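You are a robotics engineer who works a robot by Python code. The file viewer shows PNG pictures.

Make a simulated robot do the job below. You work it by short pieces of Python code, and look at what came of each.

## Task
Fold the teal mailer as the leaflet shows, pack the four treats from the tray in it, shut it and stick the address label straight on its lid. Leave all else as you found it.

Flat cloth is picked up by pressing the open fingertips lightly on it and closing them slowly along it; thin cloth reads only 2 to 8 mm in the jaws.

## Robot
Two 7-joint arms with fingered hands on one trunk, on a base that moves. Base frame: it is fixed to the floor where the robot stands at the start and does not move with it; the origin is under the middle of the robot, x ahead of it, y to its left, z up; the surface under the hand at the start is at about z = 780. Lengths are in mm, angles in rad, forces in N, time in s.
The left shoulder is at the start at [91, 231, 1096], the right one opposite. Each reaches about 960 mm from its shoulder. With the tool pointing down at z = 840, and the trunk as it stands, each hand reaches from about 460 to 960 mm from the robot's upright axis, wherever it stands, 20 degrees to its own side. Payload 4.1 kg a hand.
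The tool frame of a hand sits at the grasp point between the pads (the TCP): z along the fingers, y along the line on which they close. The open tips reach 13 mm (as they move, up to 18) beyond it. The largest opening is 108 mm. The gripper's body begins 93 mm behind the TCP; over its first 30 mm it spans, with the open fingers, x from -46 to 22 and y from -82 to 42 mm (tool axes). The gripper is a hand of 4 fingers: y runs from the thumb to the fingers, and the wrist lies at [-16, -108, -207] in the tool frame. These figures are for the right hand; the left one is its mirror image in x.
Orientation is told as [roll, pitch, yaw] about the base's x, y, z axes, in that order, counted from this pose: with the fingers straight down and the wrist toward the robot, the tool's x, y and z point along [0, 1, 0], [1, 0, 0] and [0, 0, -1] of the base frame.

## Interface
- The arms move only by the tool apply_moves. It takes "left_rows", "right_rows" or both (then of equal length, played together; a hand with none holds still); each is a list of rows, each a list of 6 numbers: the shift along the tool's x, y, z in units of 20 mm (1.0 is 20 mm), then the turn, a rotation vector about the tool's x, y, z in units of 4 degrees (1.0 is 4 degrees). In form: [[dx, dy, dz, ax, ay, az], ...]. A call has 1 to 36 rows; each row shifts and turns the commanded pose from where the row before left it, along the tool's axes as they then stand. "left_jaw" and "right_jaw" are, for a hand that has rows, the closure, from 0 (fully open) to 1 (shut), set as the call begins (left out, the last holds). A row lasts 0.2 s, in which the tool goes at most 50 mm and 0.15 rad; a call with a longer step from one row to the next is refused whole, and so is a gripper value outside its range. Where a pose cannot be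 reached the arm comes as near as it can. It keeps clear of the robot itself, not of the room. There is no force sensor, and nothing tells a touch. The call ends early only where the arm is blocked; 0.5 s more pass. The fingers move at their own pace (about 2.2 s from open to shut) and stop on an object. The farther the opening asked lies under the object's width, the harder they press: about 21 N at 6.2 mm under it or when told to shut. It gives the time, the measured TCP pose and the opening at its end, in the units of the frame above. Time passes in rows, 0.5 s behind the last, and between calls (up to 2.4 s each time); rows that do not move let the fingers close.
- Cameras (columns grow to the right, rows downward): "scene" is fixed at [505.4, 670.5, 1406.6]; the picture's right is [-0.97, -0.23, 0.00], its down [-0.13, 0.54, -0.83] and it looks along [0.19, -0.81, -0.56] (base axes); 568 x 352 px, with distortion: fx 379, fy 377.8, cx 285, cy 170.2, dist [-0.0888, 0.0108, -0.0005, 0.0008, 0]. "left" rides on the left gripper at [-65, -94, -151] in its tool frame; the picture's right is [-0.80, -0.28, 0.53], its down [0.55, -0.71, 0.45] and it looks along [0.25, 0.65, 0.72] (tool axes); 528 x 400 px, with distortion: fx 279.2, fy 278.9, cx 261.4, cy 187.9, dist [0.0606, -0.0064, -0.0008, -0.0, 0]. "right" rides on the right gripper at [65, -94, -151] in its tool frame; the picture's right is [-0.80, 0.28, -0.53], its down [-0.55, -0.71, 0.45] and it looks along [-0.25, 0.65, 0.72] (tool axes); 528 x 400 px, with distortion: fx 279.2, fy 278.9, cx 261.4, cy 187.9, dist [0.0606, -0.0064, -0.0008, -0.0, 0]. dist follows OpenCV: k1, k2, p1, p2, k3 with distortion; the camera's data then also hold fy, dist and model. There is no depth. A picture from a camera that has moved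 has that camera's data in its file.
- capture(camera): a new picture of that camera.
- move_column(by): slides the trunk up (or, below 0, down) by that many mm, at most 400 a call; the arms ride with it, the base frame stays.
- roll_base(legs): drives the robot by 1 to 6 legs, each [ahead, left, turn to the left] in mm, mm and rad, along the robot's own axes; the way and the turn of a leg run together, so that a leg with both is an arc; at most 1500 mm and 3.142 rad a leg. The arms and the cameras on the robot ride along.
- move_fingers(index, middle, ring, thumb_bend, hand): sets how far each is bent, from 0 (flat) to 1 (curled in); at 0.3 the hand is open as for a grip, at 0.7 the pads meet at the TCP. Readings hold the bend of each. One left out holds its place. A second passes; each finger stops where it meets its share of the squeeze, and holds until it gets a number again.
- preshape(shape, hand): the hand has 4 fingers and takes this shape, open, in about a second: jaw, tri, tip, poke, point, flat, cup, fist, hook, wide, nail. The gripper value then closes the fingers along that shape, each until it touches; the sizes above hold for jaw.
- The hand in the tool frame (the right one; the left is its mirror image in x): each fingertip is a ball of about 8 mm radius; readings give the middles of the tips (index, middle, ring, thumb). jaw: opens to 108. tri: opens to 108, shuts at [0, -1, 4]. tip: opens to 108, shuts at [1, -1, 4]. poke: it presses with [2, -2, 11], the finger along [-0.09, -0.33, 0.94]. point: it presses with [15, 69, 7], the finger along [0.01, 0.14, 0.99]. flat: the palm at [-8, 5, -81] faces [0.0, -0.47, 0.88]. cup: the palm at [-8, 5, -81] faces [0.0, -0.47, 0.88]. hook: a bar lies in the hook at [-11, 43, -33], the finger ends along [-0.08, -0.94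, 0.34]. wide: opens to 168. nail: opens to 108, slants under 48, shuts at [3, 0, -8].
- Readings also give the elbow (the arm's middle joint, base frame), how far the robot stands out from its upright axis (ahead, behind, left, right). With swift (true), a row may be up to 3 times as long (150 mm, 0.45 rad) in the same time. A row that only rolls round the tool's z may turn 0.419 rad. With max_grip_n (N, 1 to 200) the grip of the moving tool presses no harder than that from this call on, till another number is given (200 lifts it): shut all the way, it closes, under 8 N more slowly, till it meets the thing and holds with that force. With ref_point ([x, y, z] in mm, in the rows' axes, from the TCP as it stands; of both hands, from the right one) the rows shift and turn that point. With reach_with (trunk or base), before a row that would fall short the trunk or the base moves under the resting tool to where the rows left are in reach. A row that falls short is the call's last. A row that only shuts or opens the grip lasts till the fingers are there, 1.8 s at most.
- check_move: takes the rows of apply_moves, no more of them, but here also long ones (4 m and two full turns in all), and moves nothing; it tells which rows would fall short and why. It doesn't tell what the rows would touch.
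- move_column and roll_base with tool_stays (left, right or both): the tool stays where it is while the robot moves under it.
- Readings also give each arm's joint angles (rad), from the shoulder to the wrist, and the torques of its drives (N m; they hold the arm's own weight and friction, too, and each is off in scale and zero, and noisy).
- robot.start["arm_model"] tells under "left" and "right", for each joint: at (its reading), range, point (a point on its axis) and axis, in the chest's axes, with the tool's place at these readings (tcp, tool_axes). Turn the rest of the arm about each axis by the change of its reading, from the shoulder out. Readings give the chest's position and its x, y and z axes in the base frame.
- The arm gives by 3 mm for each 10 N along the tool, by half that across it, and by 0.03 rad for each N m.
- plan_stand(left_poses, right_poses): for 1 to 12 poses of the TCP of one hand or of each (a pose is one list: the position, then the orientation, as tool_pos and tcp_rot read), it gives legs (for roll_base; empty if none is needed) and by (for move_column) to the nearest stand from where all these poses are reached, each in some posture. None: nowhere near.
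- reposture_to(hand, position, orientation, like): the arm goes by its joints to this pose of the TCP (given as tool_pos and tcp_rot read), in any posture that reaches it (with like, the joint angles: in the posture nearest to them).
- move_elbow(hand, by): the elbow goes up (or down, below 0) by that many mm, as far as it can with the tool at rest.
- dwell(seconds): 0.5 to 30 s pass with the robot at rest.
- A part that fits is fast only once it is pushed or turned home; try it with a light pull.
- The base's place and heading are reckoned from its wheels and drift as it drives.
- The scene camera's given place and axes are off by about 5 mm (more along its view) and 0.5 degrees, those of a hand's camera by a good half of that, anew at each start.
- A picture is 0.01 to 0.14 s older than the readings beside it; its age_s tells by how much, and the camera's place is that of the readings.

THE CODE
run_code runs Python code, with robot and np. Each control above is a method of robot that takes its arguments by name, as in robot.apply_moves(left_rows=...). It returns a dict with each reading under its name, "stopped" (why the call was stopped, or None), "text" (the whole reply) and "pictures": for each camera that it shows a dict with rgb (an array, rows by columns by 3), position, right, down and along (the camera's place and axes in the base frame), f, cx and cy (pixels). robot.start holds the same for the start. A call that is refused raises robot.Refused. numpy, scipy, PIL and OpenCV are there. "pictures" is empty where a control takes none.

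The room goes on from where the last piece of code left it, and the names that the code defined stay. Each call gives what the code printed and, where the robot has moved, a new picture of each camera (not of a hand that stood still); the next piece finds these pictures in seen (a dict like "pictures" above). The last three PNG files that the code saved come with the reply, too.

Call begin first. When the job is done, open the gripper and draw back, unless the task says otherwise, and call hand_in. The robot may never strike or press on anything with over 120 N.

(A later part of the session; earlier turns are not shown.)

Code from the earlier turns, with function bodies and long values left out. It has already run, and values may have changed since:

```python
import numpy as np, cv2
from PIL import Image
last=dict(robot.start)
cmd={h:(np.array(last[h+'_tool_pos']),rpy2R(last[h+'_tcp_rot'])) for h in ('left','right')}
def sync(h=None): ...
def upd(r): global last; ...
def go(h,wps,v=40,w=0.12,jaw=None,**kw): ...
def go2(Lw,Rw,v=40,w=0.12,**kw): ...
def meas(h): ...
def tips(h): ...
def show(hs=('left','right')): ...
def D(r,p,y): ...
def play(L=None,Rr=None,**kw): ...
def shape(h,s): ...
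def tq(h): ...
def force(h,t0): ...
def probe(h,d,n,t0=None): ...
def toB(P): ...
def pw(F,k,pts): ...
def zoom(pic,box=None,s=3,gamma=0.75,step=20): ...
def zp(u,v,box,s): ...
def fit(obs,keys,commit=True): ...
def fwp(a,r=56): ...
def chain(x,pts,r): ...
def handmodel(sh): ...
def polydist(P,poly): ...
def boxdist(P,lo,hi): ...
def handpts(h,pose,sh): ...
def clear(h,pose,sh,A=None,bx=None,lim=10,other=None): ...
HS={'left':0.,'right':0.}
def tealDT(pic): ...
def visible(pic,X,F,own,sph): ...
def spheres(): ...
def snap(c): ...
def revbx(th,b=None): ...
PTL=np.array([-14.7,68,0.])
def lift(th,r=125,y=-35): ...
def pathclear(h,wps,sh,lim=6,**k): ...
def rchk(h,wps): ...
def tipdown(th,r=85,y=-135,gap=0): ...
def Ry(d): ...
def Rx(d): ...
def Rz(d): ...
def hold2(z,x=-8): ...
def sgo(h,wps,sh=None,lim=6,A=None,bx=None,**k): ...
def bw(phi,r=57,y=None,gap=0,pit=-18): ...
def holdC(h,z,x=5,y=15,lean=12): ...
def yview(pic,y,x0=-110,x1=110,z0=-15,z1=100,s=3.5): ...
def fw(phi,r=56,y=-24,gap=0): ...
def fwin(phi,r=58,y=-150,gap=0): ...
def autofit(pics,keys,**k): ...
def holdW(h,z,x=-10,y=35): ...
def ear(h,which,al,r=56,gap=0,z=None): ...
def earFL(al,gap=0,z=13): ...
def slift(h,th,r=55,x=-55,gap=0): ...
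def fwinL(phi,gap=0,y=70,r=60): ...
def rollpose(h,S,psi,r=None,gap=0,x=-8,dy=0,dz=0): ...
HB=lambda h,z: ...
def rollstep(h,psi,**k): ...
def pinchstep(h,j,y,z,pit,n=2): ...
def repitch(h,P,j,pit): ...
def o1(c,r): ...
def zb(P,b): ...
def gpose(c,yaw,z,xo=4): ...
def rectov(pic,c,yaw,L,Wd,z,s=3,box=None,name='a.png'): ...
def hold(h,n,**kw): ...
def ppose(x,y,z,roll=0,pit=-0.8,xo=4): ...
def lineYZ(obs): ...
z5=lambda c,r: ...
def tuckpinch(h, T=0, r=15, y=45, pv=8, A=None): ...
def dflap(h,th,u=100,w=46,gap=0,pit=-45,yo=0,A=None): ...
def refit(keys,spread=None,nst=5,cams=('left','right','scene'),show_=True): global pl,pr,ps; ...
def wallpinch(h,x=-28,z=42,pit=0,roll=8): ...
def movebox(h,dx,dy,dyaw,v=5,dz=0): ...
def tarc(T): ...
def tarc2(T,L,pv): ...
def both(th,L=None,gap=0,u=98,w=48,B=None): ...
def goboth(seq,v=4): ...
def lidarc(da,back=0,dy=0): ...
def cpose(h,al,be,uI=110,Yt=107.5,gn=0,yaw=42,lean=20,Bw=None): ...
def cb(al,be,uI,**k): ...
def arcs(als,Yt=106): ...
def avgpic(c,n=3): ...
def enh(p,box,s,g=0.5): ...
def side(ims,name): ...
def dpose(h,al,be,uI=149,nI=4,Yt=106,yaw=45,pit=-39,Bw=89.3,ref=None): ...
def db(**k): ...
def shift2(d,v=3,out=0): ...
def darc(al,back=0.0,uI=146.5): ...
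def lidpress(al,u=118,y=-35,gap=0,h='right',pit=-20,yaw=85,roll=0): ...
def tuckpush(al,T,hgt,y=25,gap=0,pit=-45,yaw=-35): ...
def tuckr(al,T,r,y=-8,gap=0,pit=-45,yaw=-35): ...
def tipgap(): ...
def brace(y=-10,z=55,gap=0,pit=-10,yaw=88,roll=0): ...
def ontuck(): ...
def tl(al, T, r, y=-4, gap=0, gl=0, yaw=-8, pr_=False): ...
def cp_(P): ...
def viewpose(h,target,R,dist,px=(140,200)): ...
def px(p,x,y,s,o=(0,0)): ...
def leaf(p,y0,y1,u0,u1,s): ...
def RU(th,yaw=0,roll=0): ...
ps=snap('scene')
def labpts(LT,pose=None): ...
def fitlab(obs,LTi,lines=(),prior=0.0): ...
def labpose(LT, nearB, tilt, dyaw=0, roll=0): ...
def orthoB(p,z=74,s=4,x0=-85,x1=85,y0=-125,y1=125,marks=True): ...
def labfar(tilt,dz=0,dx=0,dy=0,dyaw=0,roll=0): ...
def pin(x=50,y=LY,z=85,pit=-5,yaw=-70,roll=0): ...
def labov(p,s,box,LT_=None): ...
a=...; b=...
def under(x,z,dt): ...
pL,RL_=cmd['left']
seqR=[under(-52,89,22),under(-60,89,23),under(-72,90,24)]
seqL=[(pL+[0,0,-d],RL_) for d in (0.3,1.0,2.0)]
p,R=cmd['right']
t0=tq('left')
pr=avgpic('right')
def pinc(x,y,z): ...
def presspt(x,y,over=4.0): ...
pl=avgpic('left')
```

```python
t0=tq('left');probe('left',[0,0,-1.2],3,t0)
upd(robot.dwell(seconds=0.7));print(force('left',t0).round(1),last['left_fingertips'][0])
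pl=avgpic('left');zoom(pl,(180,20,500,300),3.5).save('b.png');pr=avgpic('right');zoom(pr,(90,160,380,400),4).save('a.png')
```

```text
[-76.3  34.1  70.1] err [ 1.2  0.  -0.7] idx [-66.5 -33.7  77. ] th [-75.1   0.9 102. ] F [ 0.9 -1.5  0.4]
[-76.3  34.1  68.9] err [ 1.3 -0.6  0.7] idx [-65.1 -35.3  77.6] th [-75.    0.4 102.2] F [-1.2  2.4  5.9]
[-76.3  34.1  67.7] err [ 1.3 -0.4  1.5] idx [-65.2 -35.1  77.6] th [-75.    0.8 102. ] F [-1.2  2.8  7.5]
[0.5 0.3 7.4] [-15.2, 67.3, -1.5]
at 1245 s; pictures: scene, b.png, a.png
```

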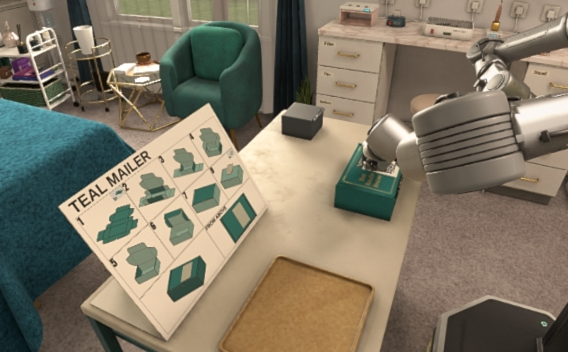

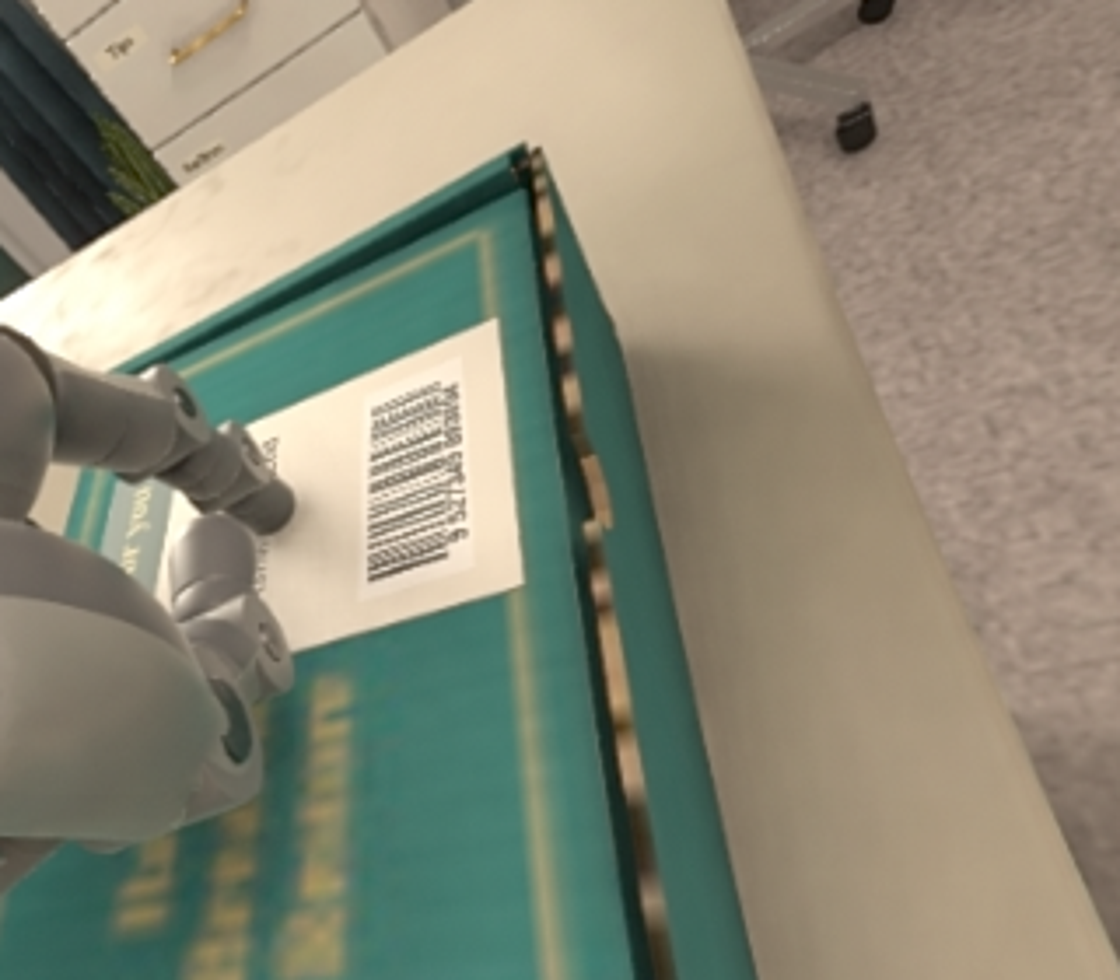

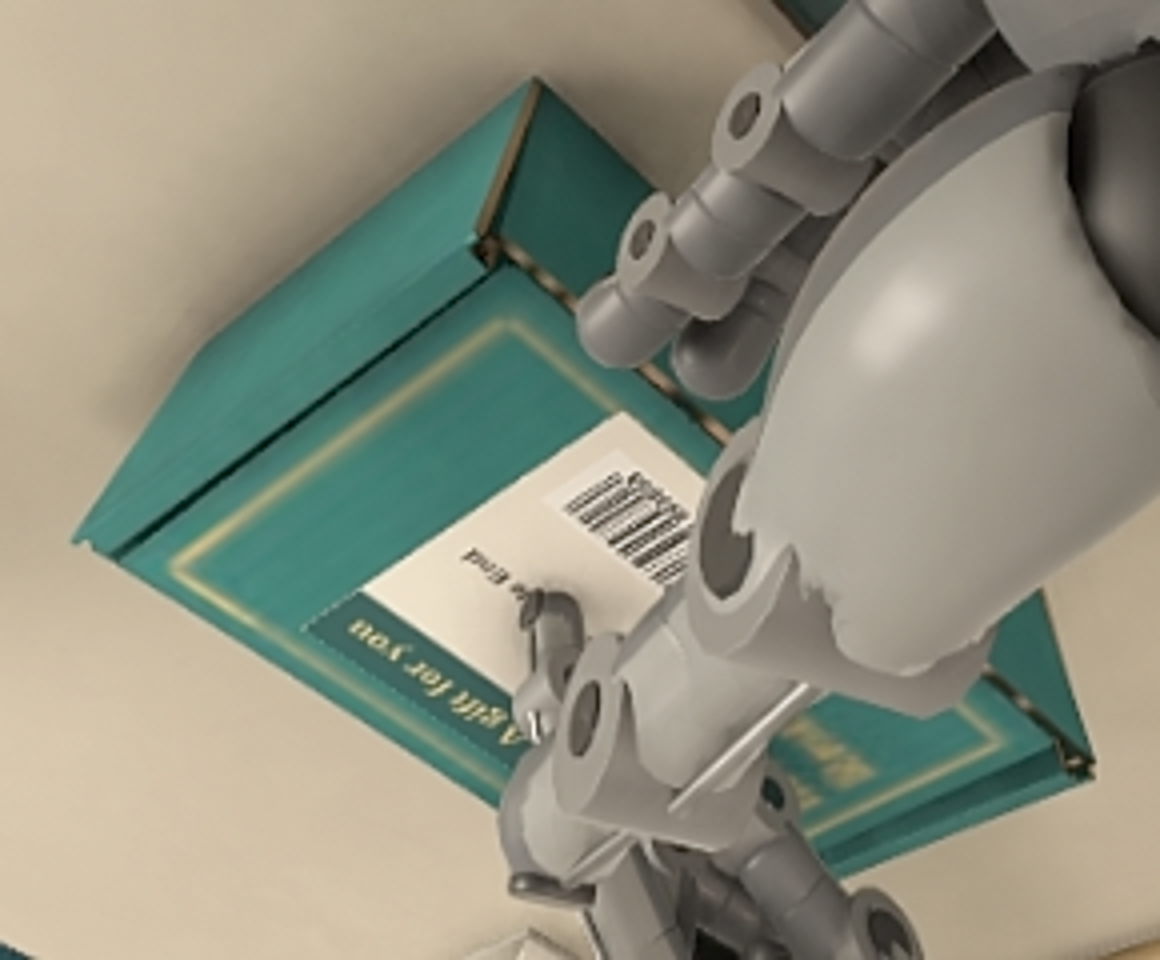

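```python
def presspt(x,y,over=5.0):
    zc=77.3+x*0.048
    cur=toB(cmd['left'][0]+cmd['left'][1]@PTL+[2.0,-0.3,-2.5])
    go('left',[pinc(cur[0],cur[1],max(cur[2],90))],v=5)
    go('left',[pinc(x,y,90),pinc(x,y,83)],v=8)
    t0=tq('left')
    go('left',[pinc(x,y,zc-over)]+[pinc(x,y,zc-over)]*3,v=2.5)
    print((x,y),'tip',toB(tips('left')[0]).round(1),'err',(meas('left')[0]-cmd['left'][0]).round(1),'F',force('left',t0).round(1))
for x,y in [(-22,-20),(-46,-20),(-46,8),(-46,-48),(0,-48),(46,-48),(46,8),(0,8),(24,-20)]: presspt(x,y)
cur=toB(cmd['left'][0]+cmd['left'][1]@PTL+[2.0,-0.3,-2.5])
go('left',[pinc(cur[0],cur[1],92)],v=5);go('left',[pinc(60,10,140)],v=15)
pl=avgpic('left');pr=avgpic('right')
zoom(pl,(220,90,528,400),3.5).save('b.png');side([orthoB(pr,z=72,s=3),orthoB(pl,z=72,s=3)],'a.png')
```

```text
(-22, -20) tip [-21. -22.  77.] err [ 2.3 -1.5  2.3] F [1.1 1.4 7.1]
(-46, -20) tip [-45.5 -19.7  75.5] err [ 2.1 -0.7  0.7] F [ 3.5 -1.3  6. ]
(-46, 8) tip [-47.5   6.8  76. ] err [ 1.3 -1.1  2.5] F [ 1.6 -0.   4.4]
(-46, -48) tip [-45.3 -50.4  75.7] err [ 2.7 -0.8  1.1] F [ 3.6 -3.1  4.4]
(0, -48) tip [ -0.7 -47.4  77.5] err [2.5 1.  1.2] F [0.1 0.6 6.3]
(46, -48) tip [ 44.3 -47.5  79.2] err [ 0.3 -0.2  0.5] F [ 1.1 -0.4  1.6]
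(46, 8) tip [45.3  7.9 79.6] err [ 2.  -0.3  1.5] F [-1.1  1.3  5.9]
(0, 8) tip [-1.7  8.3 78. ] err [0.7 0.4 1.8] F [-1.8  2.2  6.8]
(24, -20) tip [ 23.9 -19.   78.9] err [3.2 0.4 1.7] F [-2.9  1.9  6. ]
at 1291 s; pictures: scene, right, left, b.png, a.png
```

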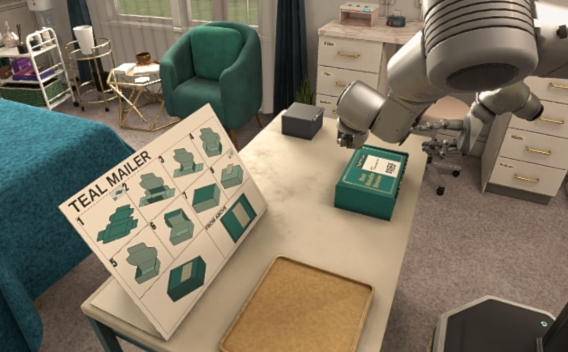

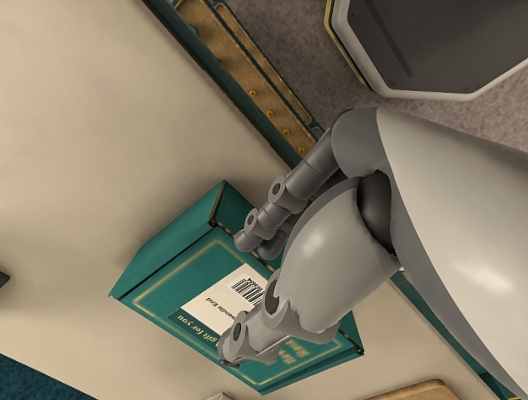

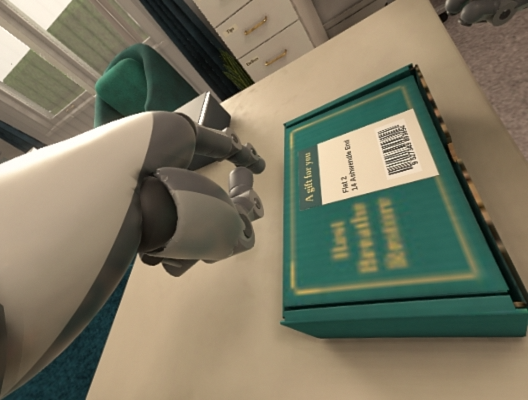

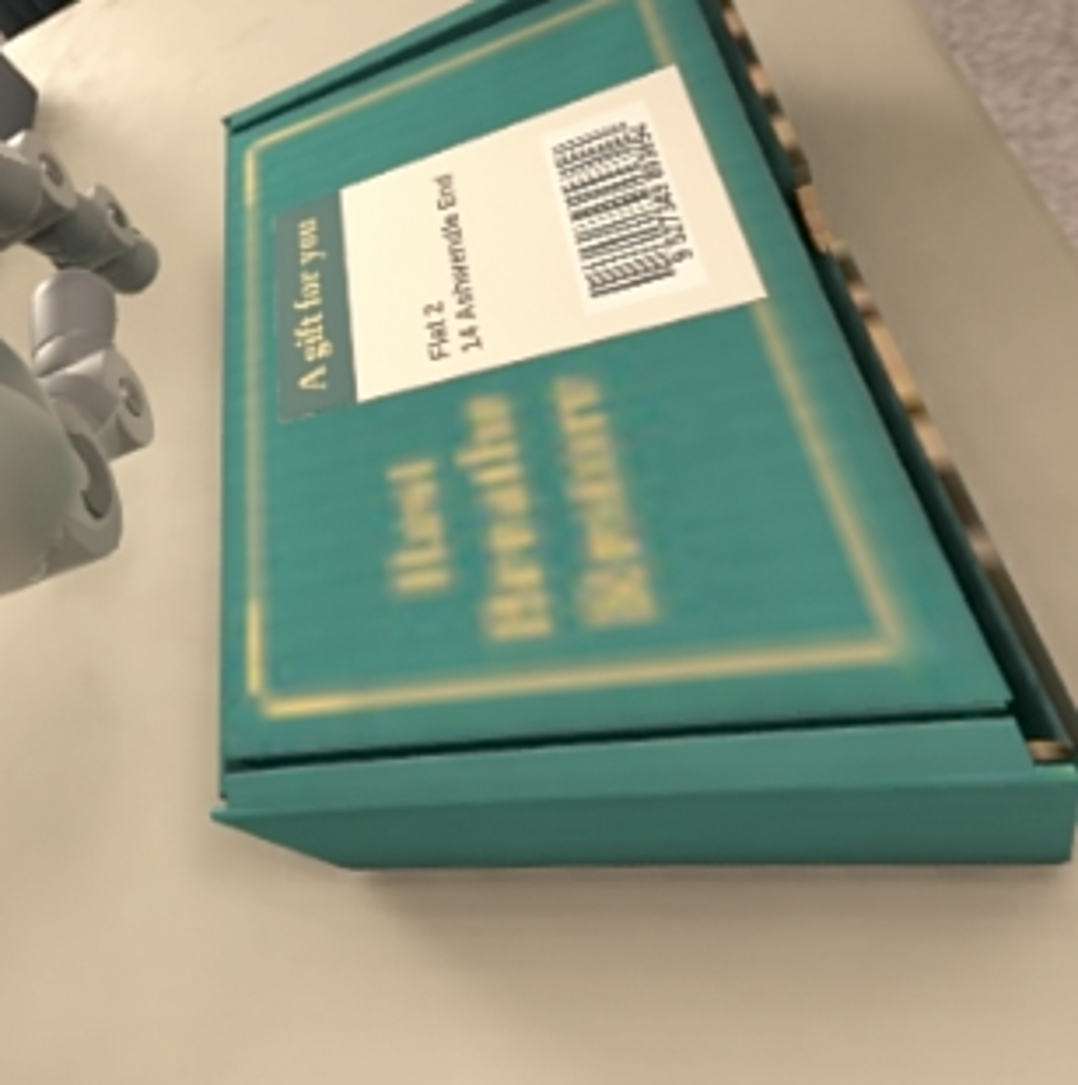

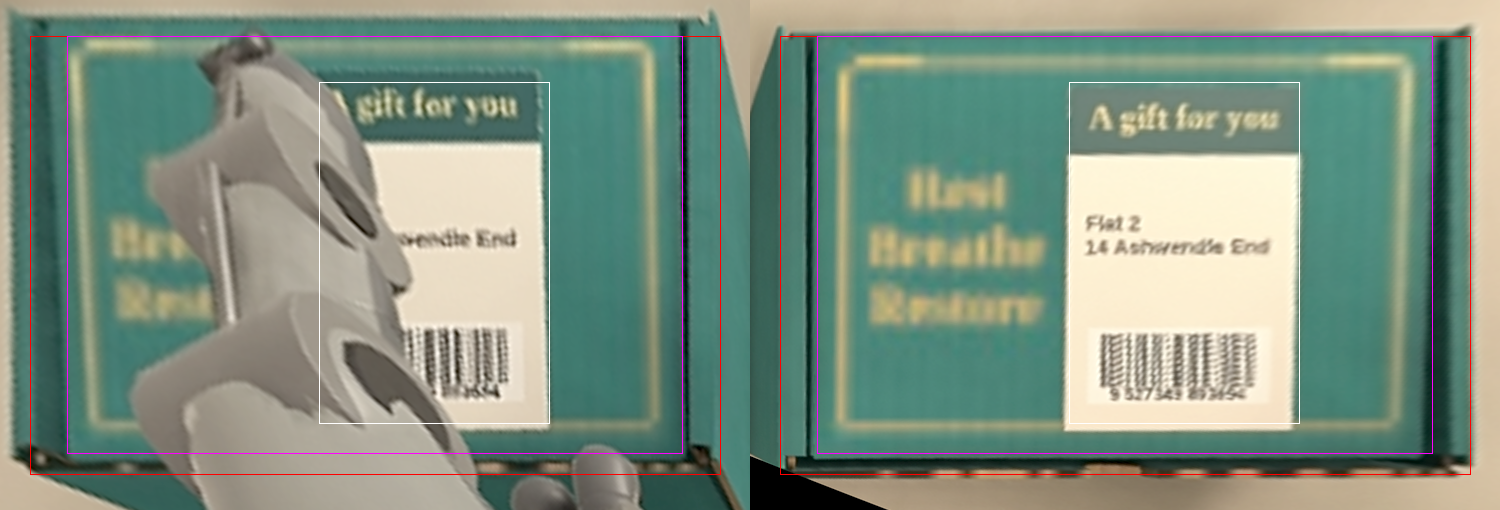

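```python
before=orthoB(pl,z=72.5,s=5,marks=False);Pview=cmd['left']
go('left',[pinc(25,-20,95),pinc(25,-20,83)],v=8)
go('left',[pinc(25,-20,76.5)]*2,v=2.5)
a_=toB(tips('left')[0])
go('left',[pinc(34,-20,76.9)],v=1.5)
b_=toB(tips('left')[0]);print(a_.round(1),b_.round(1),last['left_fingertips'][0])
go('left',[pinc(34,-20,92)],v=4);go('left',[Pview],v=15)
upd(robot.dwell(seconds=1))
pl=avgpic('left');after=orthoB(pl,z=72.5,s=5,marks=False)
side([before.crop((450,0,1250,850)),after.crop((450,0,1250,850))],'a.png')
```

```text
[ 23.7 -19.   79. ] [ 32.1 -19.9  79. ] [-15.0, 67.8, 0.4]
at 1300 s; pictures: scene, a.png
```

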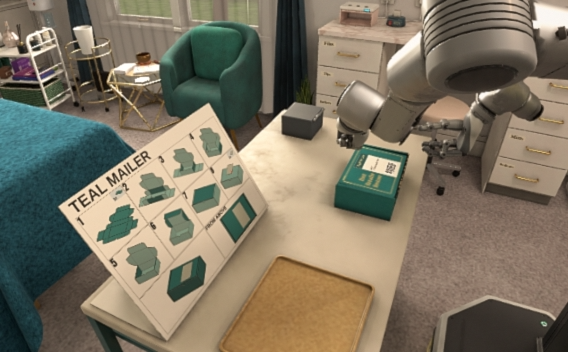

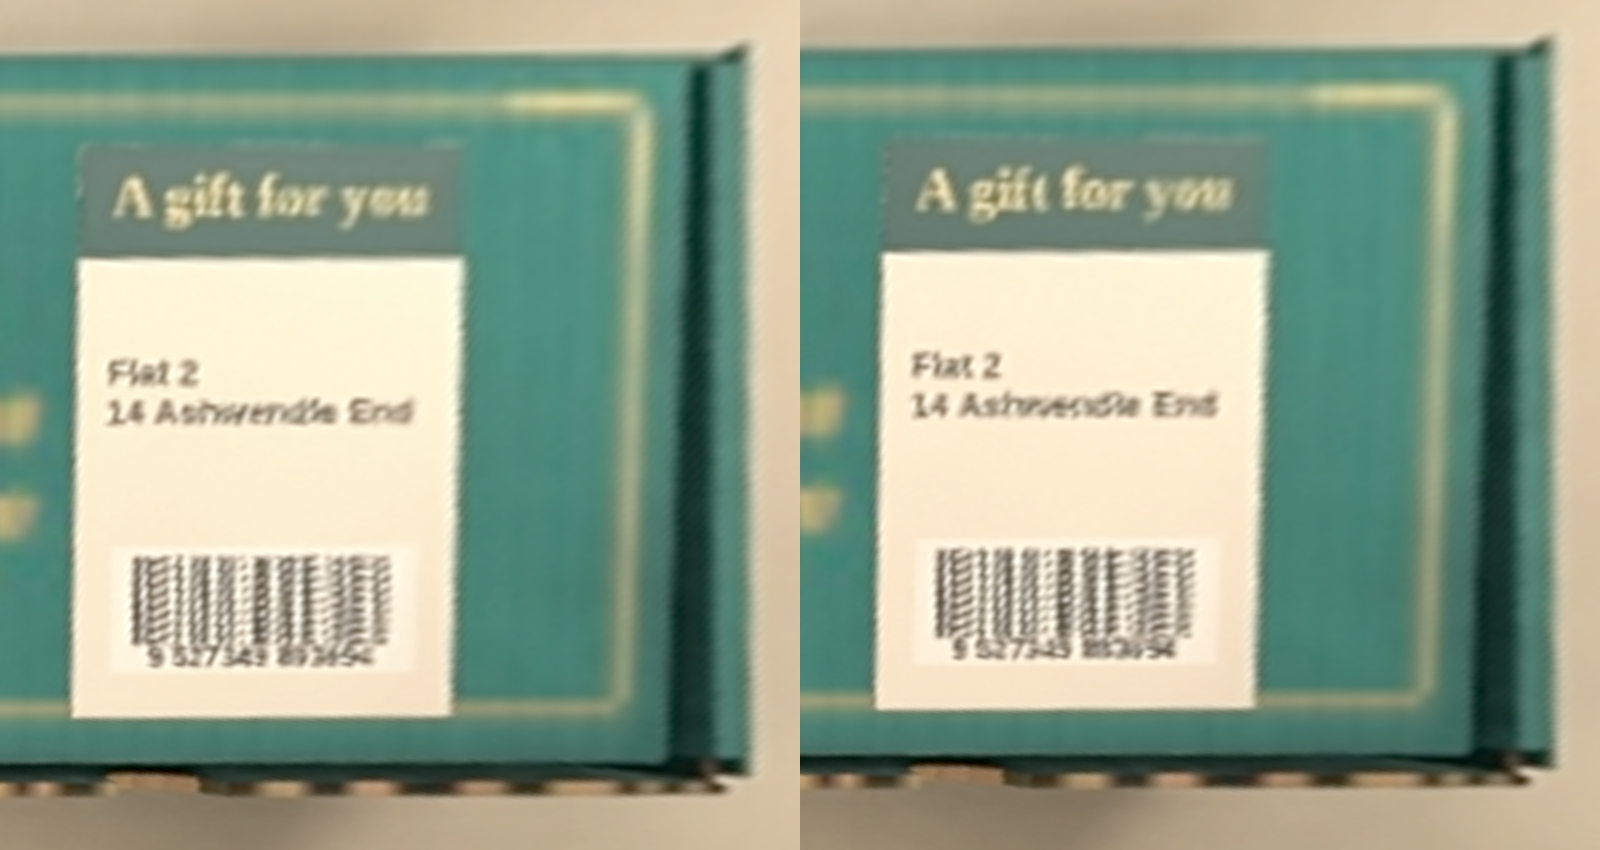

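```python
def stroke(y,over=3.5,x0=-50,x1=50):
    z=lambda x:77.3+x*0.048-over
    go('left',[pinc(x0,y,95),pinc(x0,y,84)],v=12)
    go('left',[pinc(x0,y,z(x0))],v=3)
    go('left',[pinc(x1,y,z(x1))],v=5)
    print(y,'end tip',toB(tips('left')[0]).round(1),'err',(meas('left')[0]-cmd['left'][0]).round(1))
    go('left',[pinc(x1,y,95)],v=5)
stroke(-20)
go('left',[Pview],v=15)
pl=avgpic('left');orthoB(pl,z=72.5,s=4).save('a.png')
```

```text
-20 end tip [ 49.  -17.5  80. ] err [2.  1.4 0.5]
at 1311 s; pictures: scene, a.png
```

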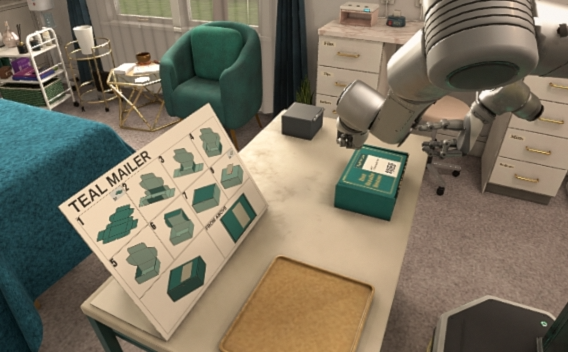

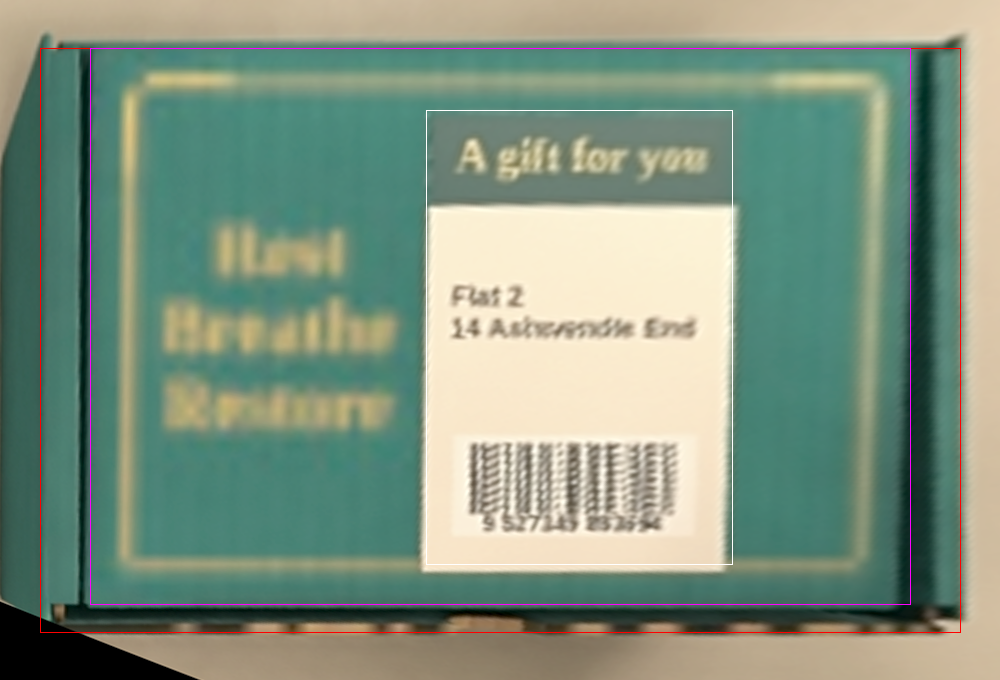

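```python
for y in (-35,-5,-50,10): stroke(y)
go('left',[Pview],v=15)
upd(robot.dwell(seconds=1))
p1=avgpic('left');q1=avgpic('right')
upd(robot.dwell(seconds=25))
p2=avgpic('left');q2=avgpic('right')
orthoB(p2,z=72.5,s=4).save('a.png')
side([zoom(p1,(380,50,528,350),3.5),zoom(p2,(380,50,528,350),3.5)],'b.png')
side([zoom(q1,(170,170,270,270),7),zoom(q2,(170,170,270,270),7)],'c.png')
```

```text
-35 end tip [ 49.7 -33.6  80.4] err [0.2 1.8 1.6]
-5 end tip [49.1 -0.8 79.7] err [1.6 3.9 0.7]
-50 end tip [ 51.2 -45.6  78.7] err [3.7 4.3 0. ]
10 end tip [53.3 15.7 81.2] err [4.4 4.9 1.5]
at 1378 s; pictures: scene, left, a.png, b.png, c.png
```

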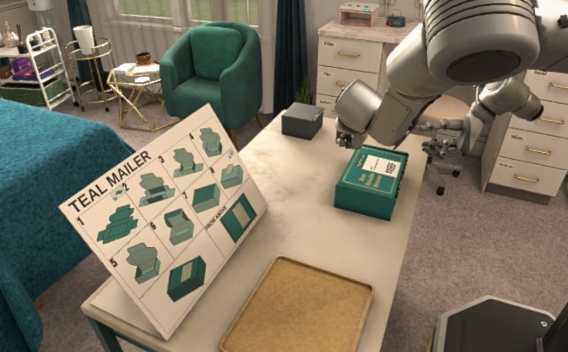

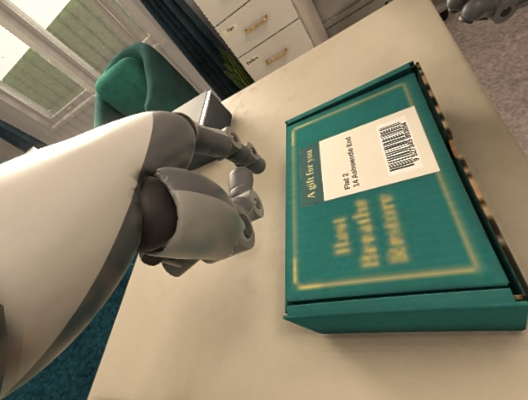

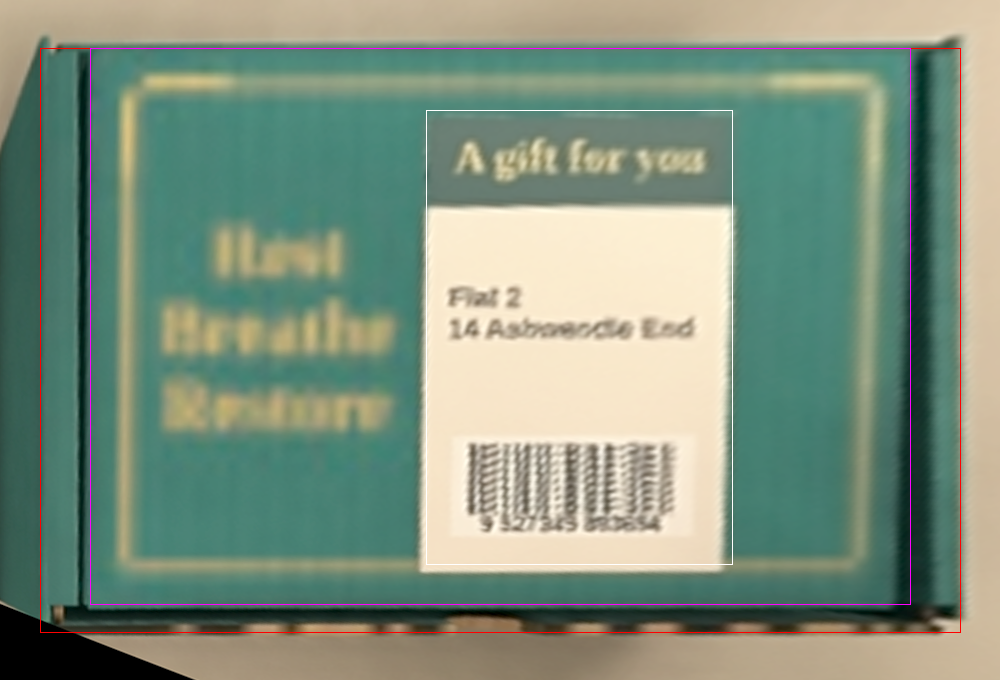

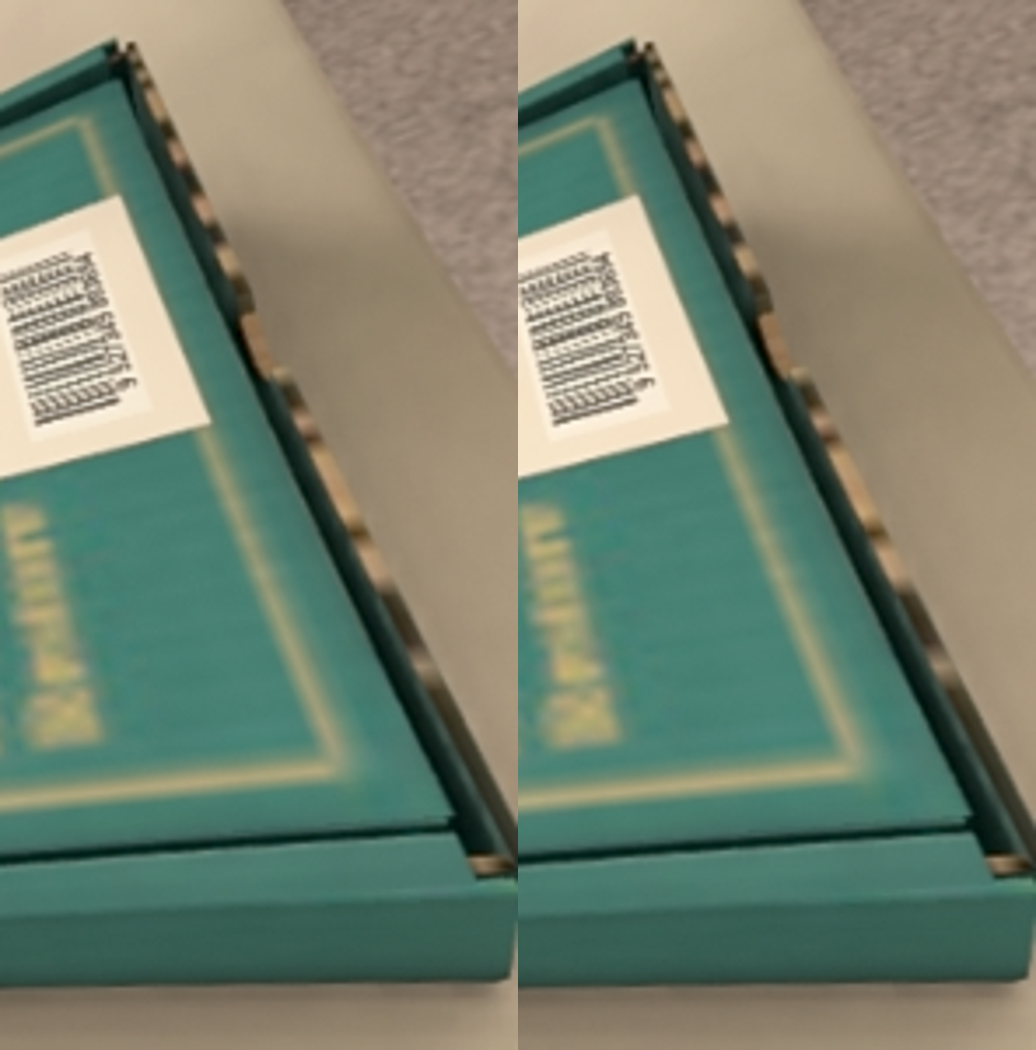

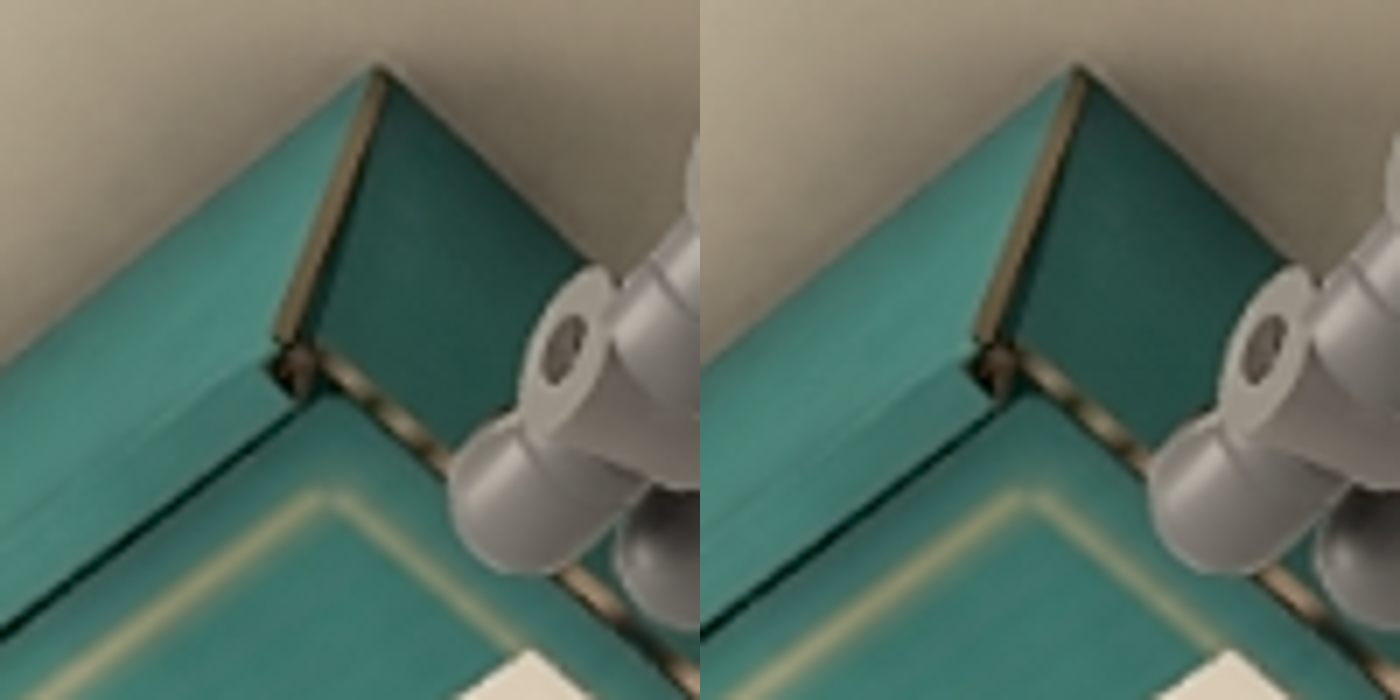

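```python
sgo('left',[(cmd['left'][0]+[-20,60,70],cmd['left'][1]),(np.array([-110,230,240.]),D(0,-10,-35))],v=30,lim=25)
sgo('right',[(np.array([-150,-270,220.]),RU(22,12))],v=30,lim=25)
shape('left','jaw');shape('right','jaw')
play([cmd['left']]*4,[cmd['right']]*4,left_jaw=0.0,right_jaw=0.0,max_grip_n=200)
show()
ps=avgpic('scene');pl=avgpic('left')
s0=robot.start['pictures']['scene']['rgb']
a=Image.fromarray(s0).crop((40,80,470,352)).resize((1075,680),Image.BICUBIC);b=Image.fromarray(ps['rgb']).crop((40,80,470,352)).resize((1075,680),Image.BICUBIC)
a.save('a.png');b.save('b.png');Image.blend(a,b,0.5).save('c.png')
```

```text
left steps 20 []
every row is in reach
right steps 16 []
right hand would fall short: row 2, 3, 4 (row 2: joint 4, 6, 7 at its end (1 is at the shoulder); short by 17.0 mm and 0.0 rad; another posture of the arm reaches the last pose; with reach_with the robot looks for a place from which the rows are in reach)
Traceback (most recent call last):
  File "code271", line 2, in <module>
    sgo('right',[(np.array([-150,-270,220.]),RU(22,12))],v=30,lim=25)
    ~~~^^^^^^^^^^^^^^^^^^^^^^^^^^^^^^^^^^^^^^^^^^^^^^^^^^^^^^^^^^^^^^
  File "code61", line 4, in sgo
    if not rchk(h,wps): raise RuntimeError('not in reach')
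                        ^^^^^^^^^^^^^^^^^^^^^^^^^^^^^^^^^^
RuntimeError: not in reach
at 1381 s; pictures: scene, left
```

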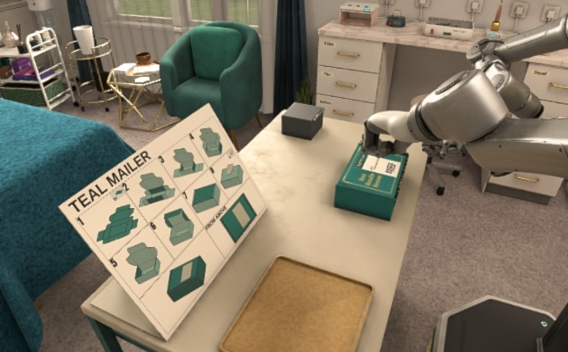

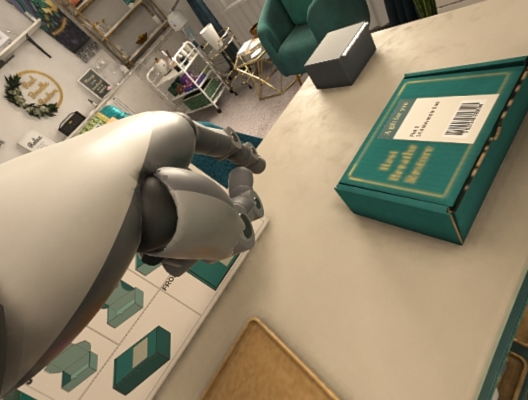

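```python
r=upd(robot.move_column(by=130));sync()
p,R=cmd['right']
sgo('right',[(p+[70,-170,0],R)],v=30,lim=25)
shape('left','jaw');shape('right','jaw')
play([cmd['left']]*4,[cmd['right']]*4,left_jaw=0.0,right_jaw=0.0,max_grip_n=200)
show()
ps=avgpic('scene');pl=avgpic('left')
s0=robot.start['pictures']['scene']['rgb']
a=Image.fromarray(s0).crop((40,80,470,352)).resize((1075,680),Image.BICUBIC);b=Image.fromarray(ps['rgb']).crop((40,80,470,352)).resize((1075,680),Image.BICUBIC)
a.save('a.png');b.save('b.png');Image.blend(a,b,0.5).save('c.png')
```

```text
right steps 16 []
every row is in reach
left pos [-106.1  236.2  369.9] rpy [  0.2 -10.4 -35. ] err [ 0.  -1.3  0.6] [ 0.  0. -0.] w 105.7 elb [-405.  586.  678.] q [ 1.28  1.59 -1.75  2.43  0.35 -0.5   1.26]
right pos [-103.8 -280.   250.1] rpy [  -0.8   68.1 -169. ] err [ 1.7 -0.7  1.2] [ 0.1 -0.1  0. ] w 104.3 elb [-396. -587.  541.] q [ 0.74  1.32 -1.48  2.4   0.29 -1.03 -1.69]
t 1387.7 stopped None
at 1388 s; pictures: scene, right, left, a.png, b.png, c.png
```

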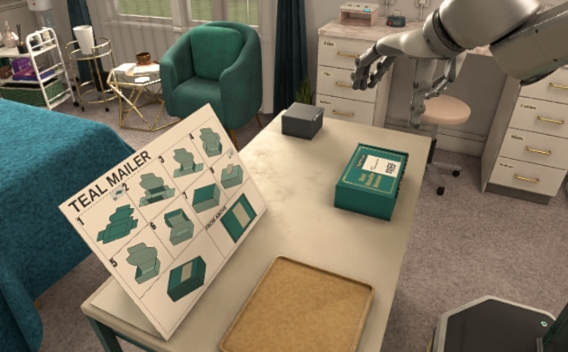

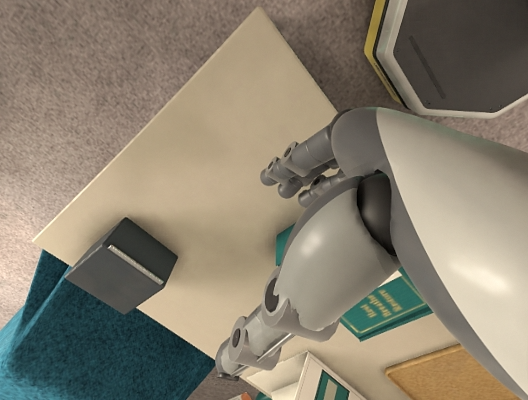

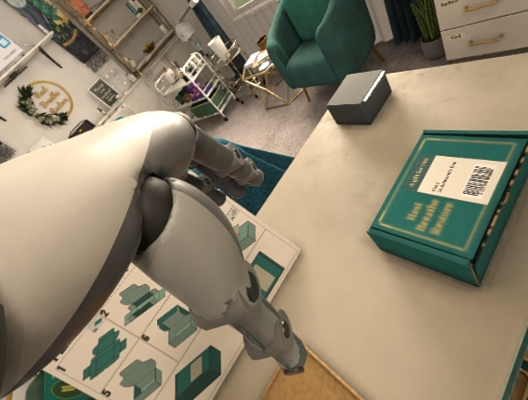

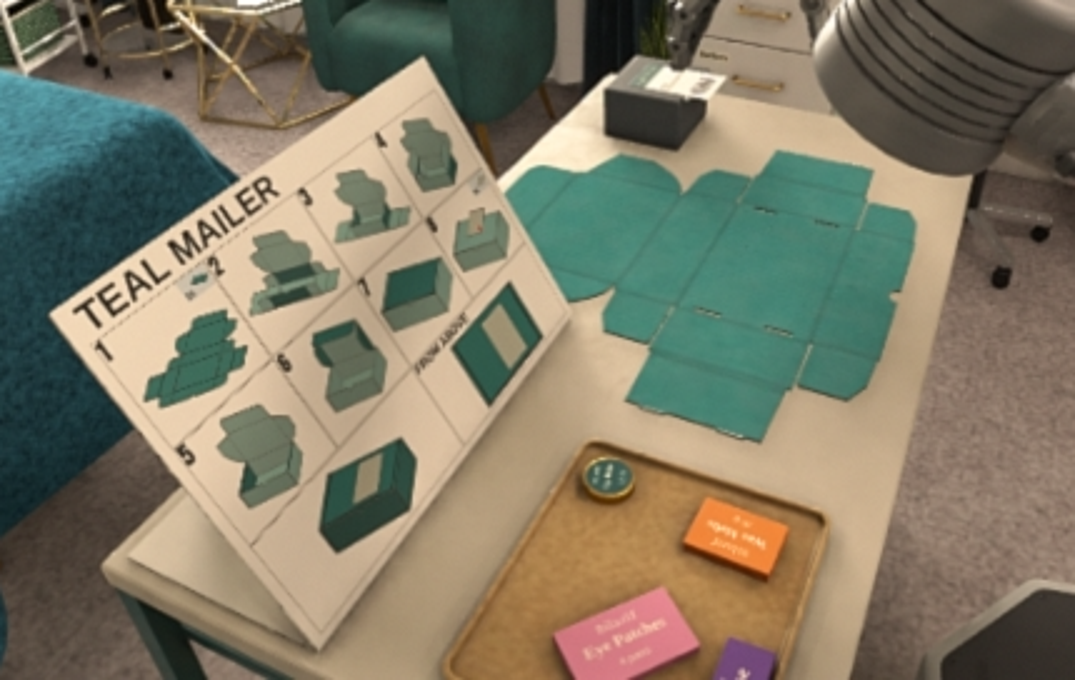

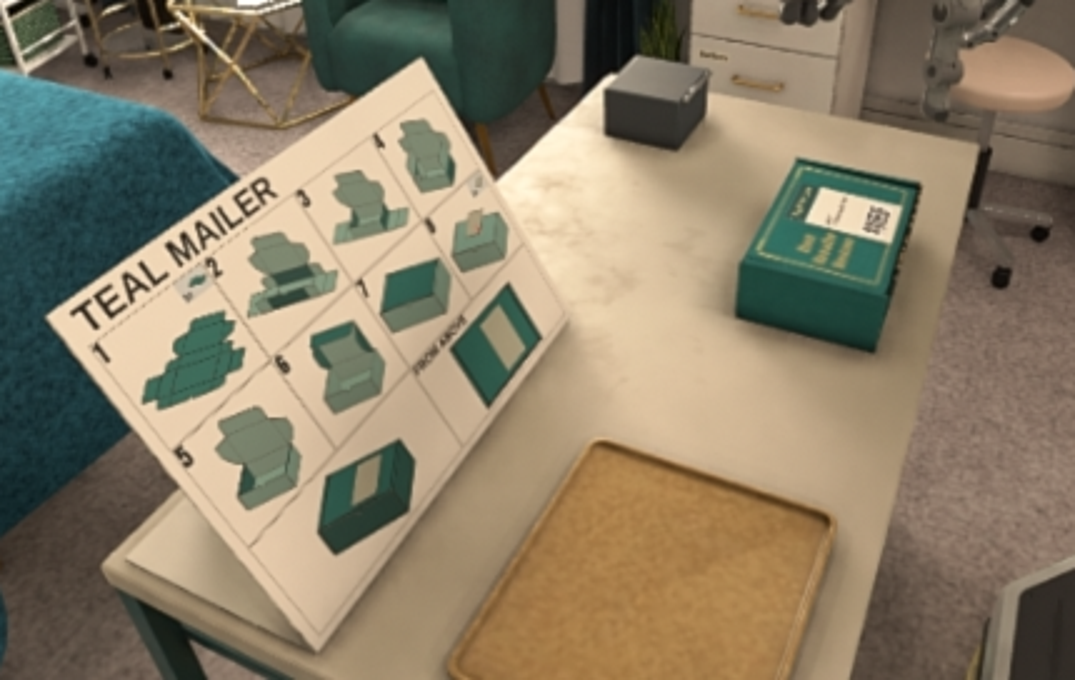

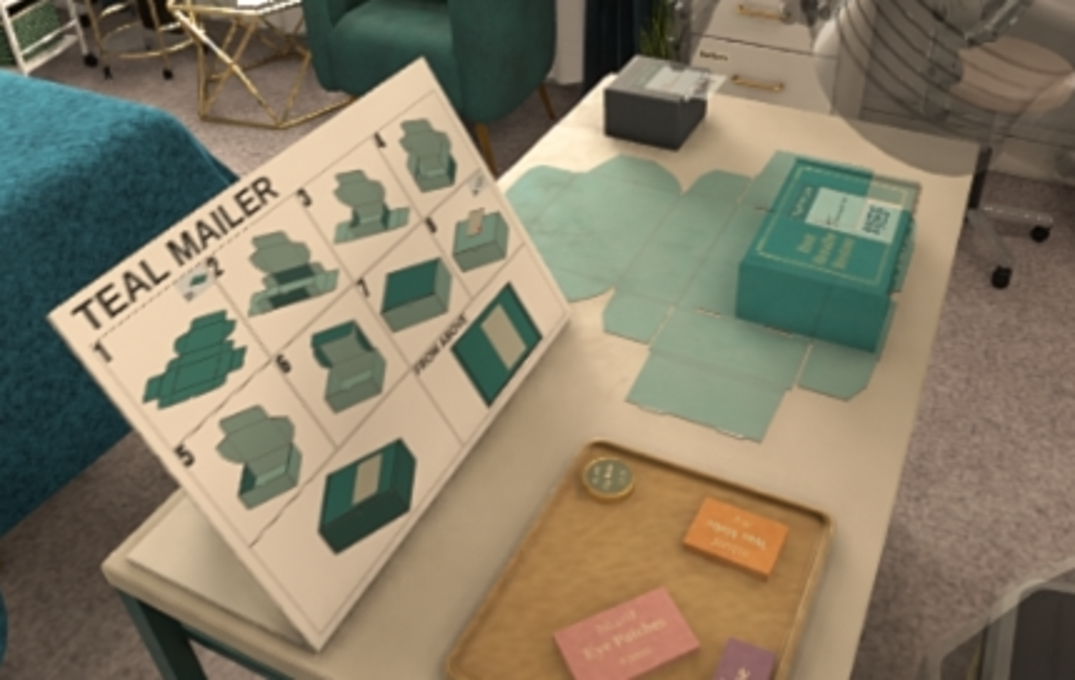

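Request:
hand_in()

```text
Handed in.
```

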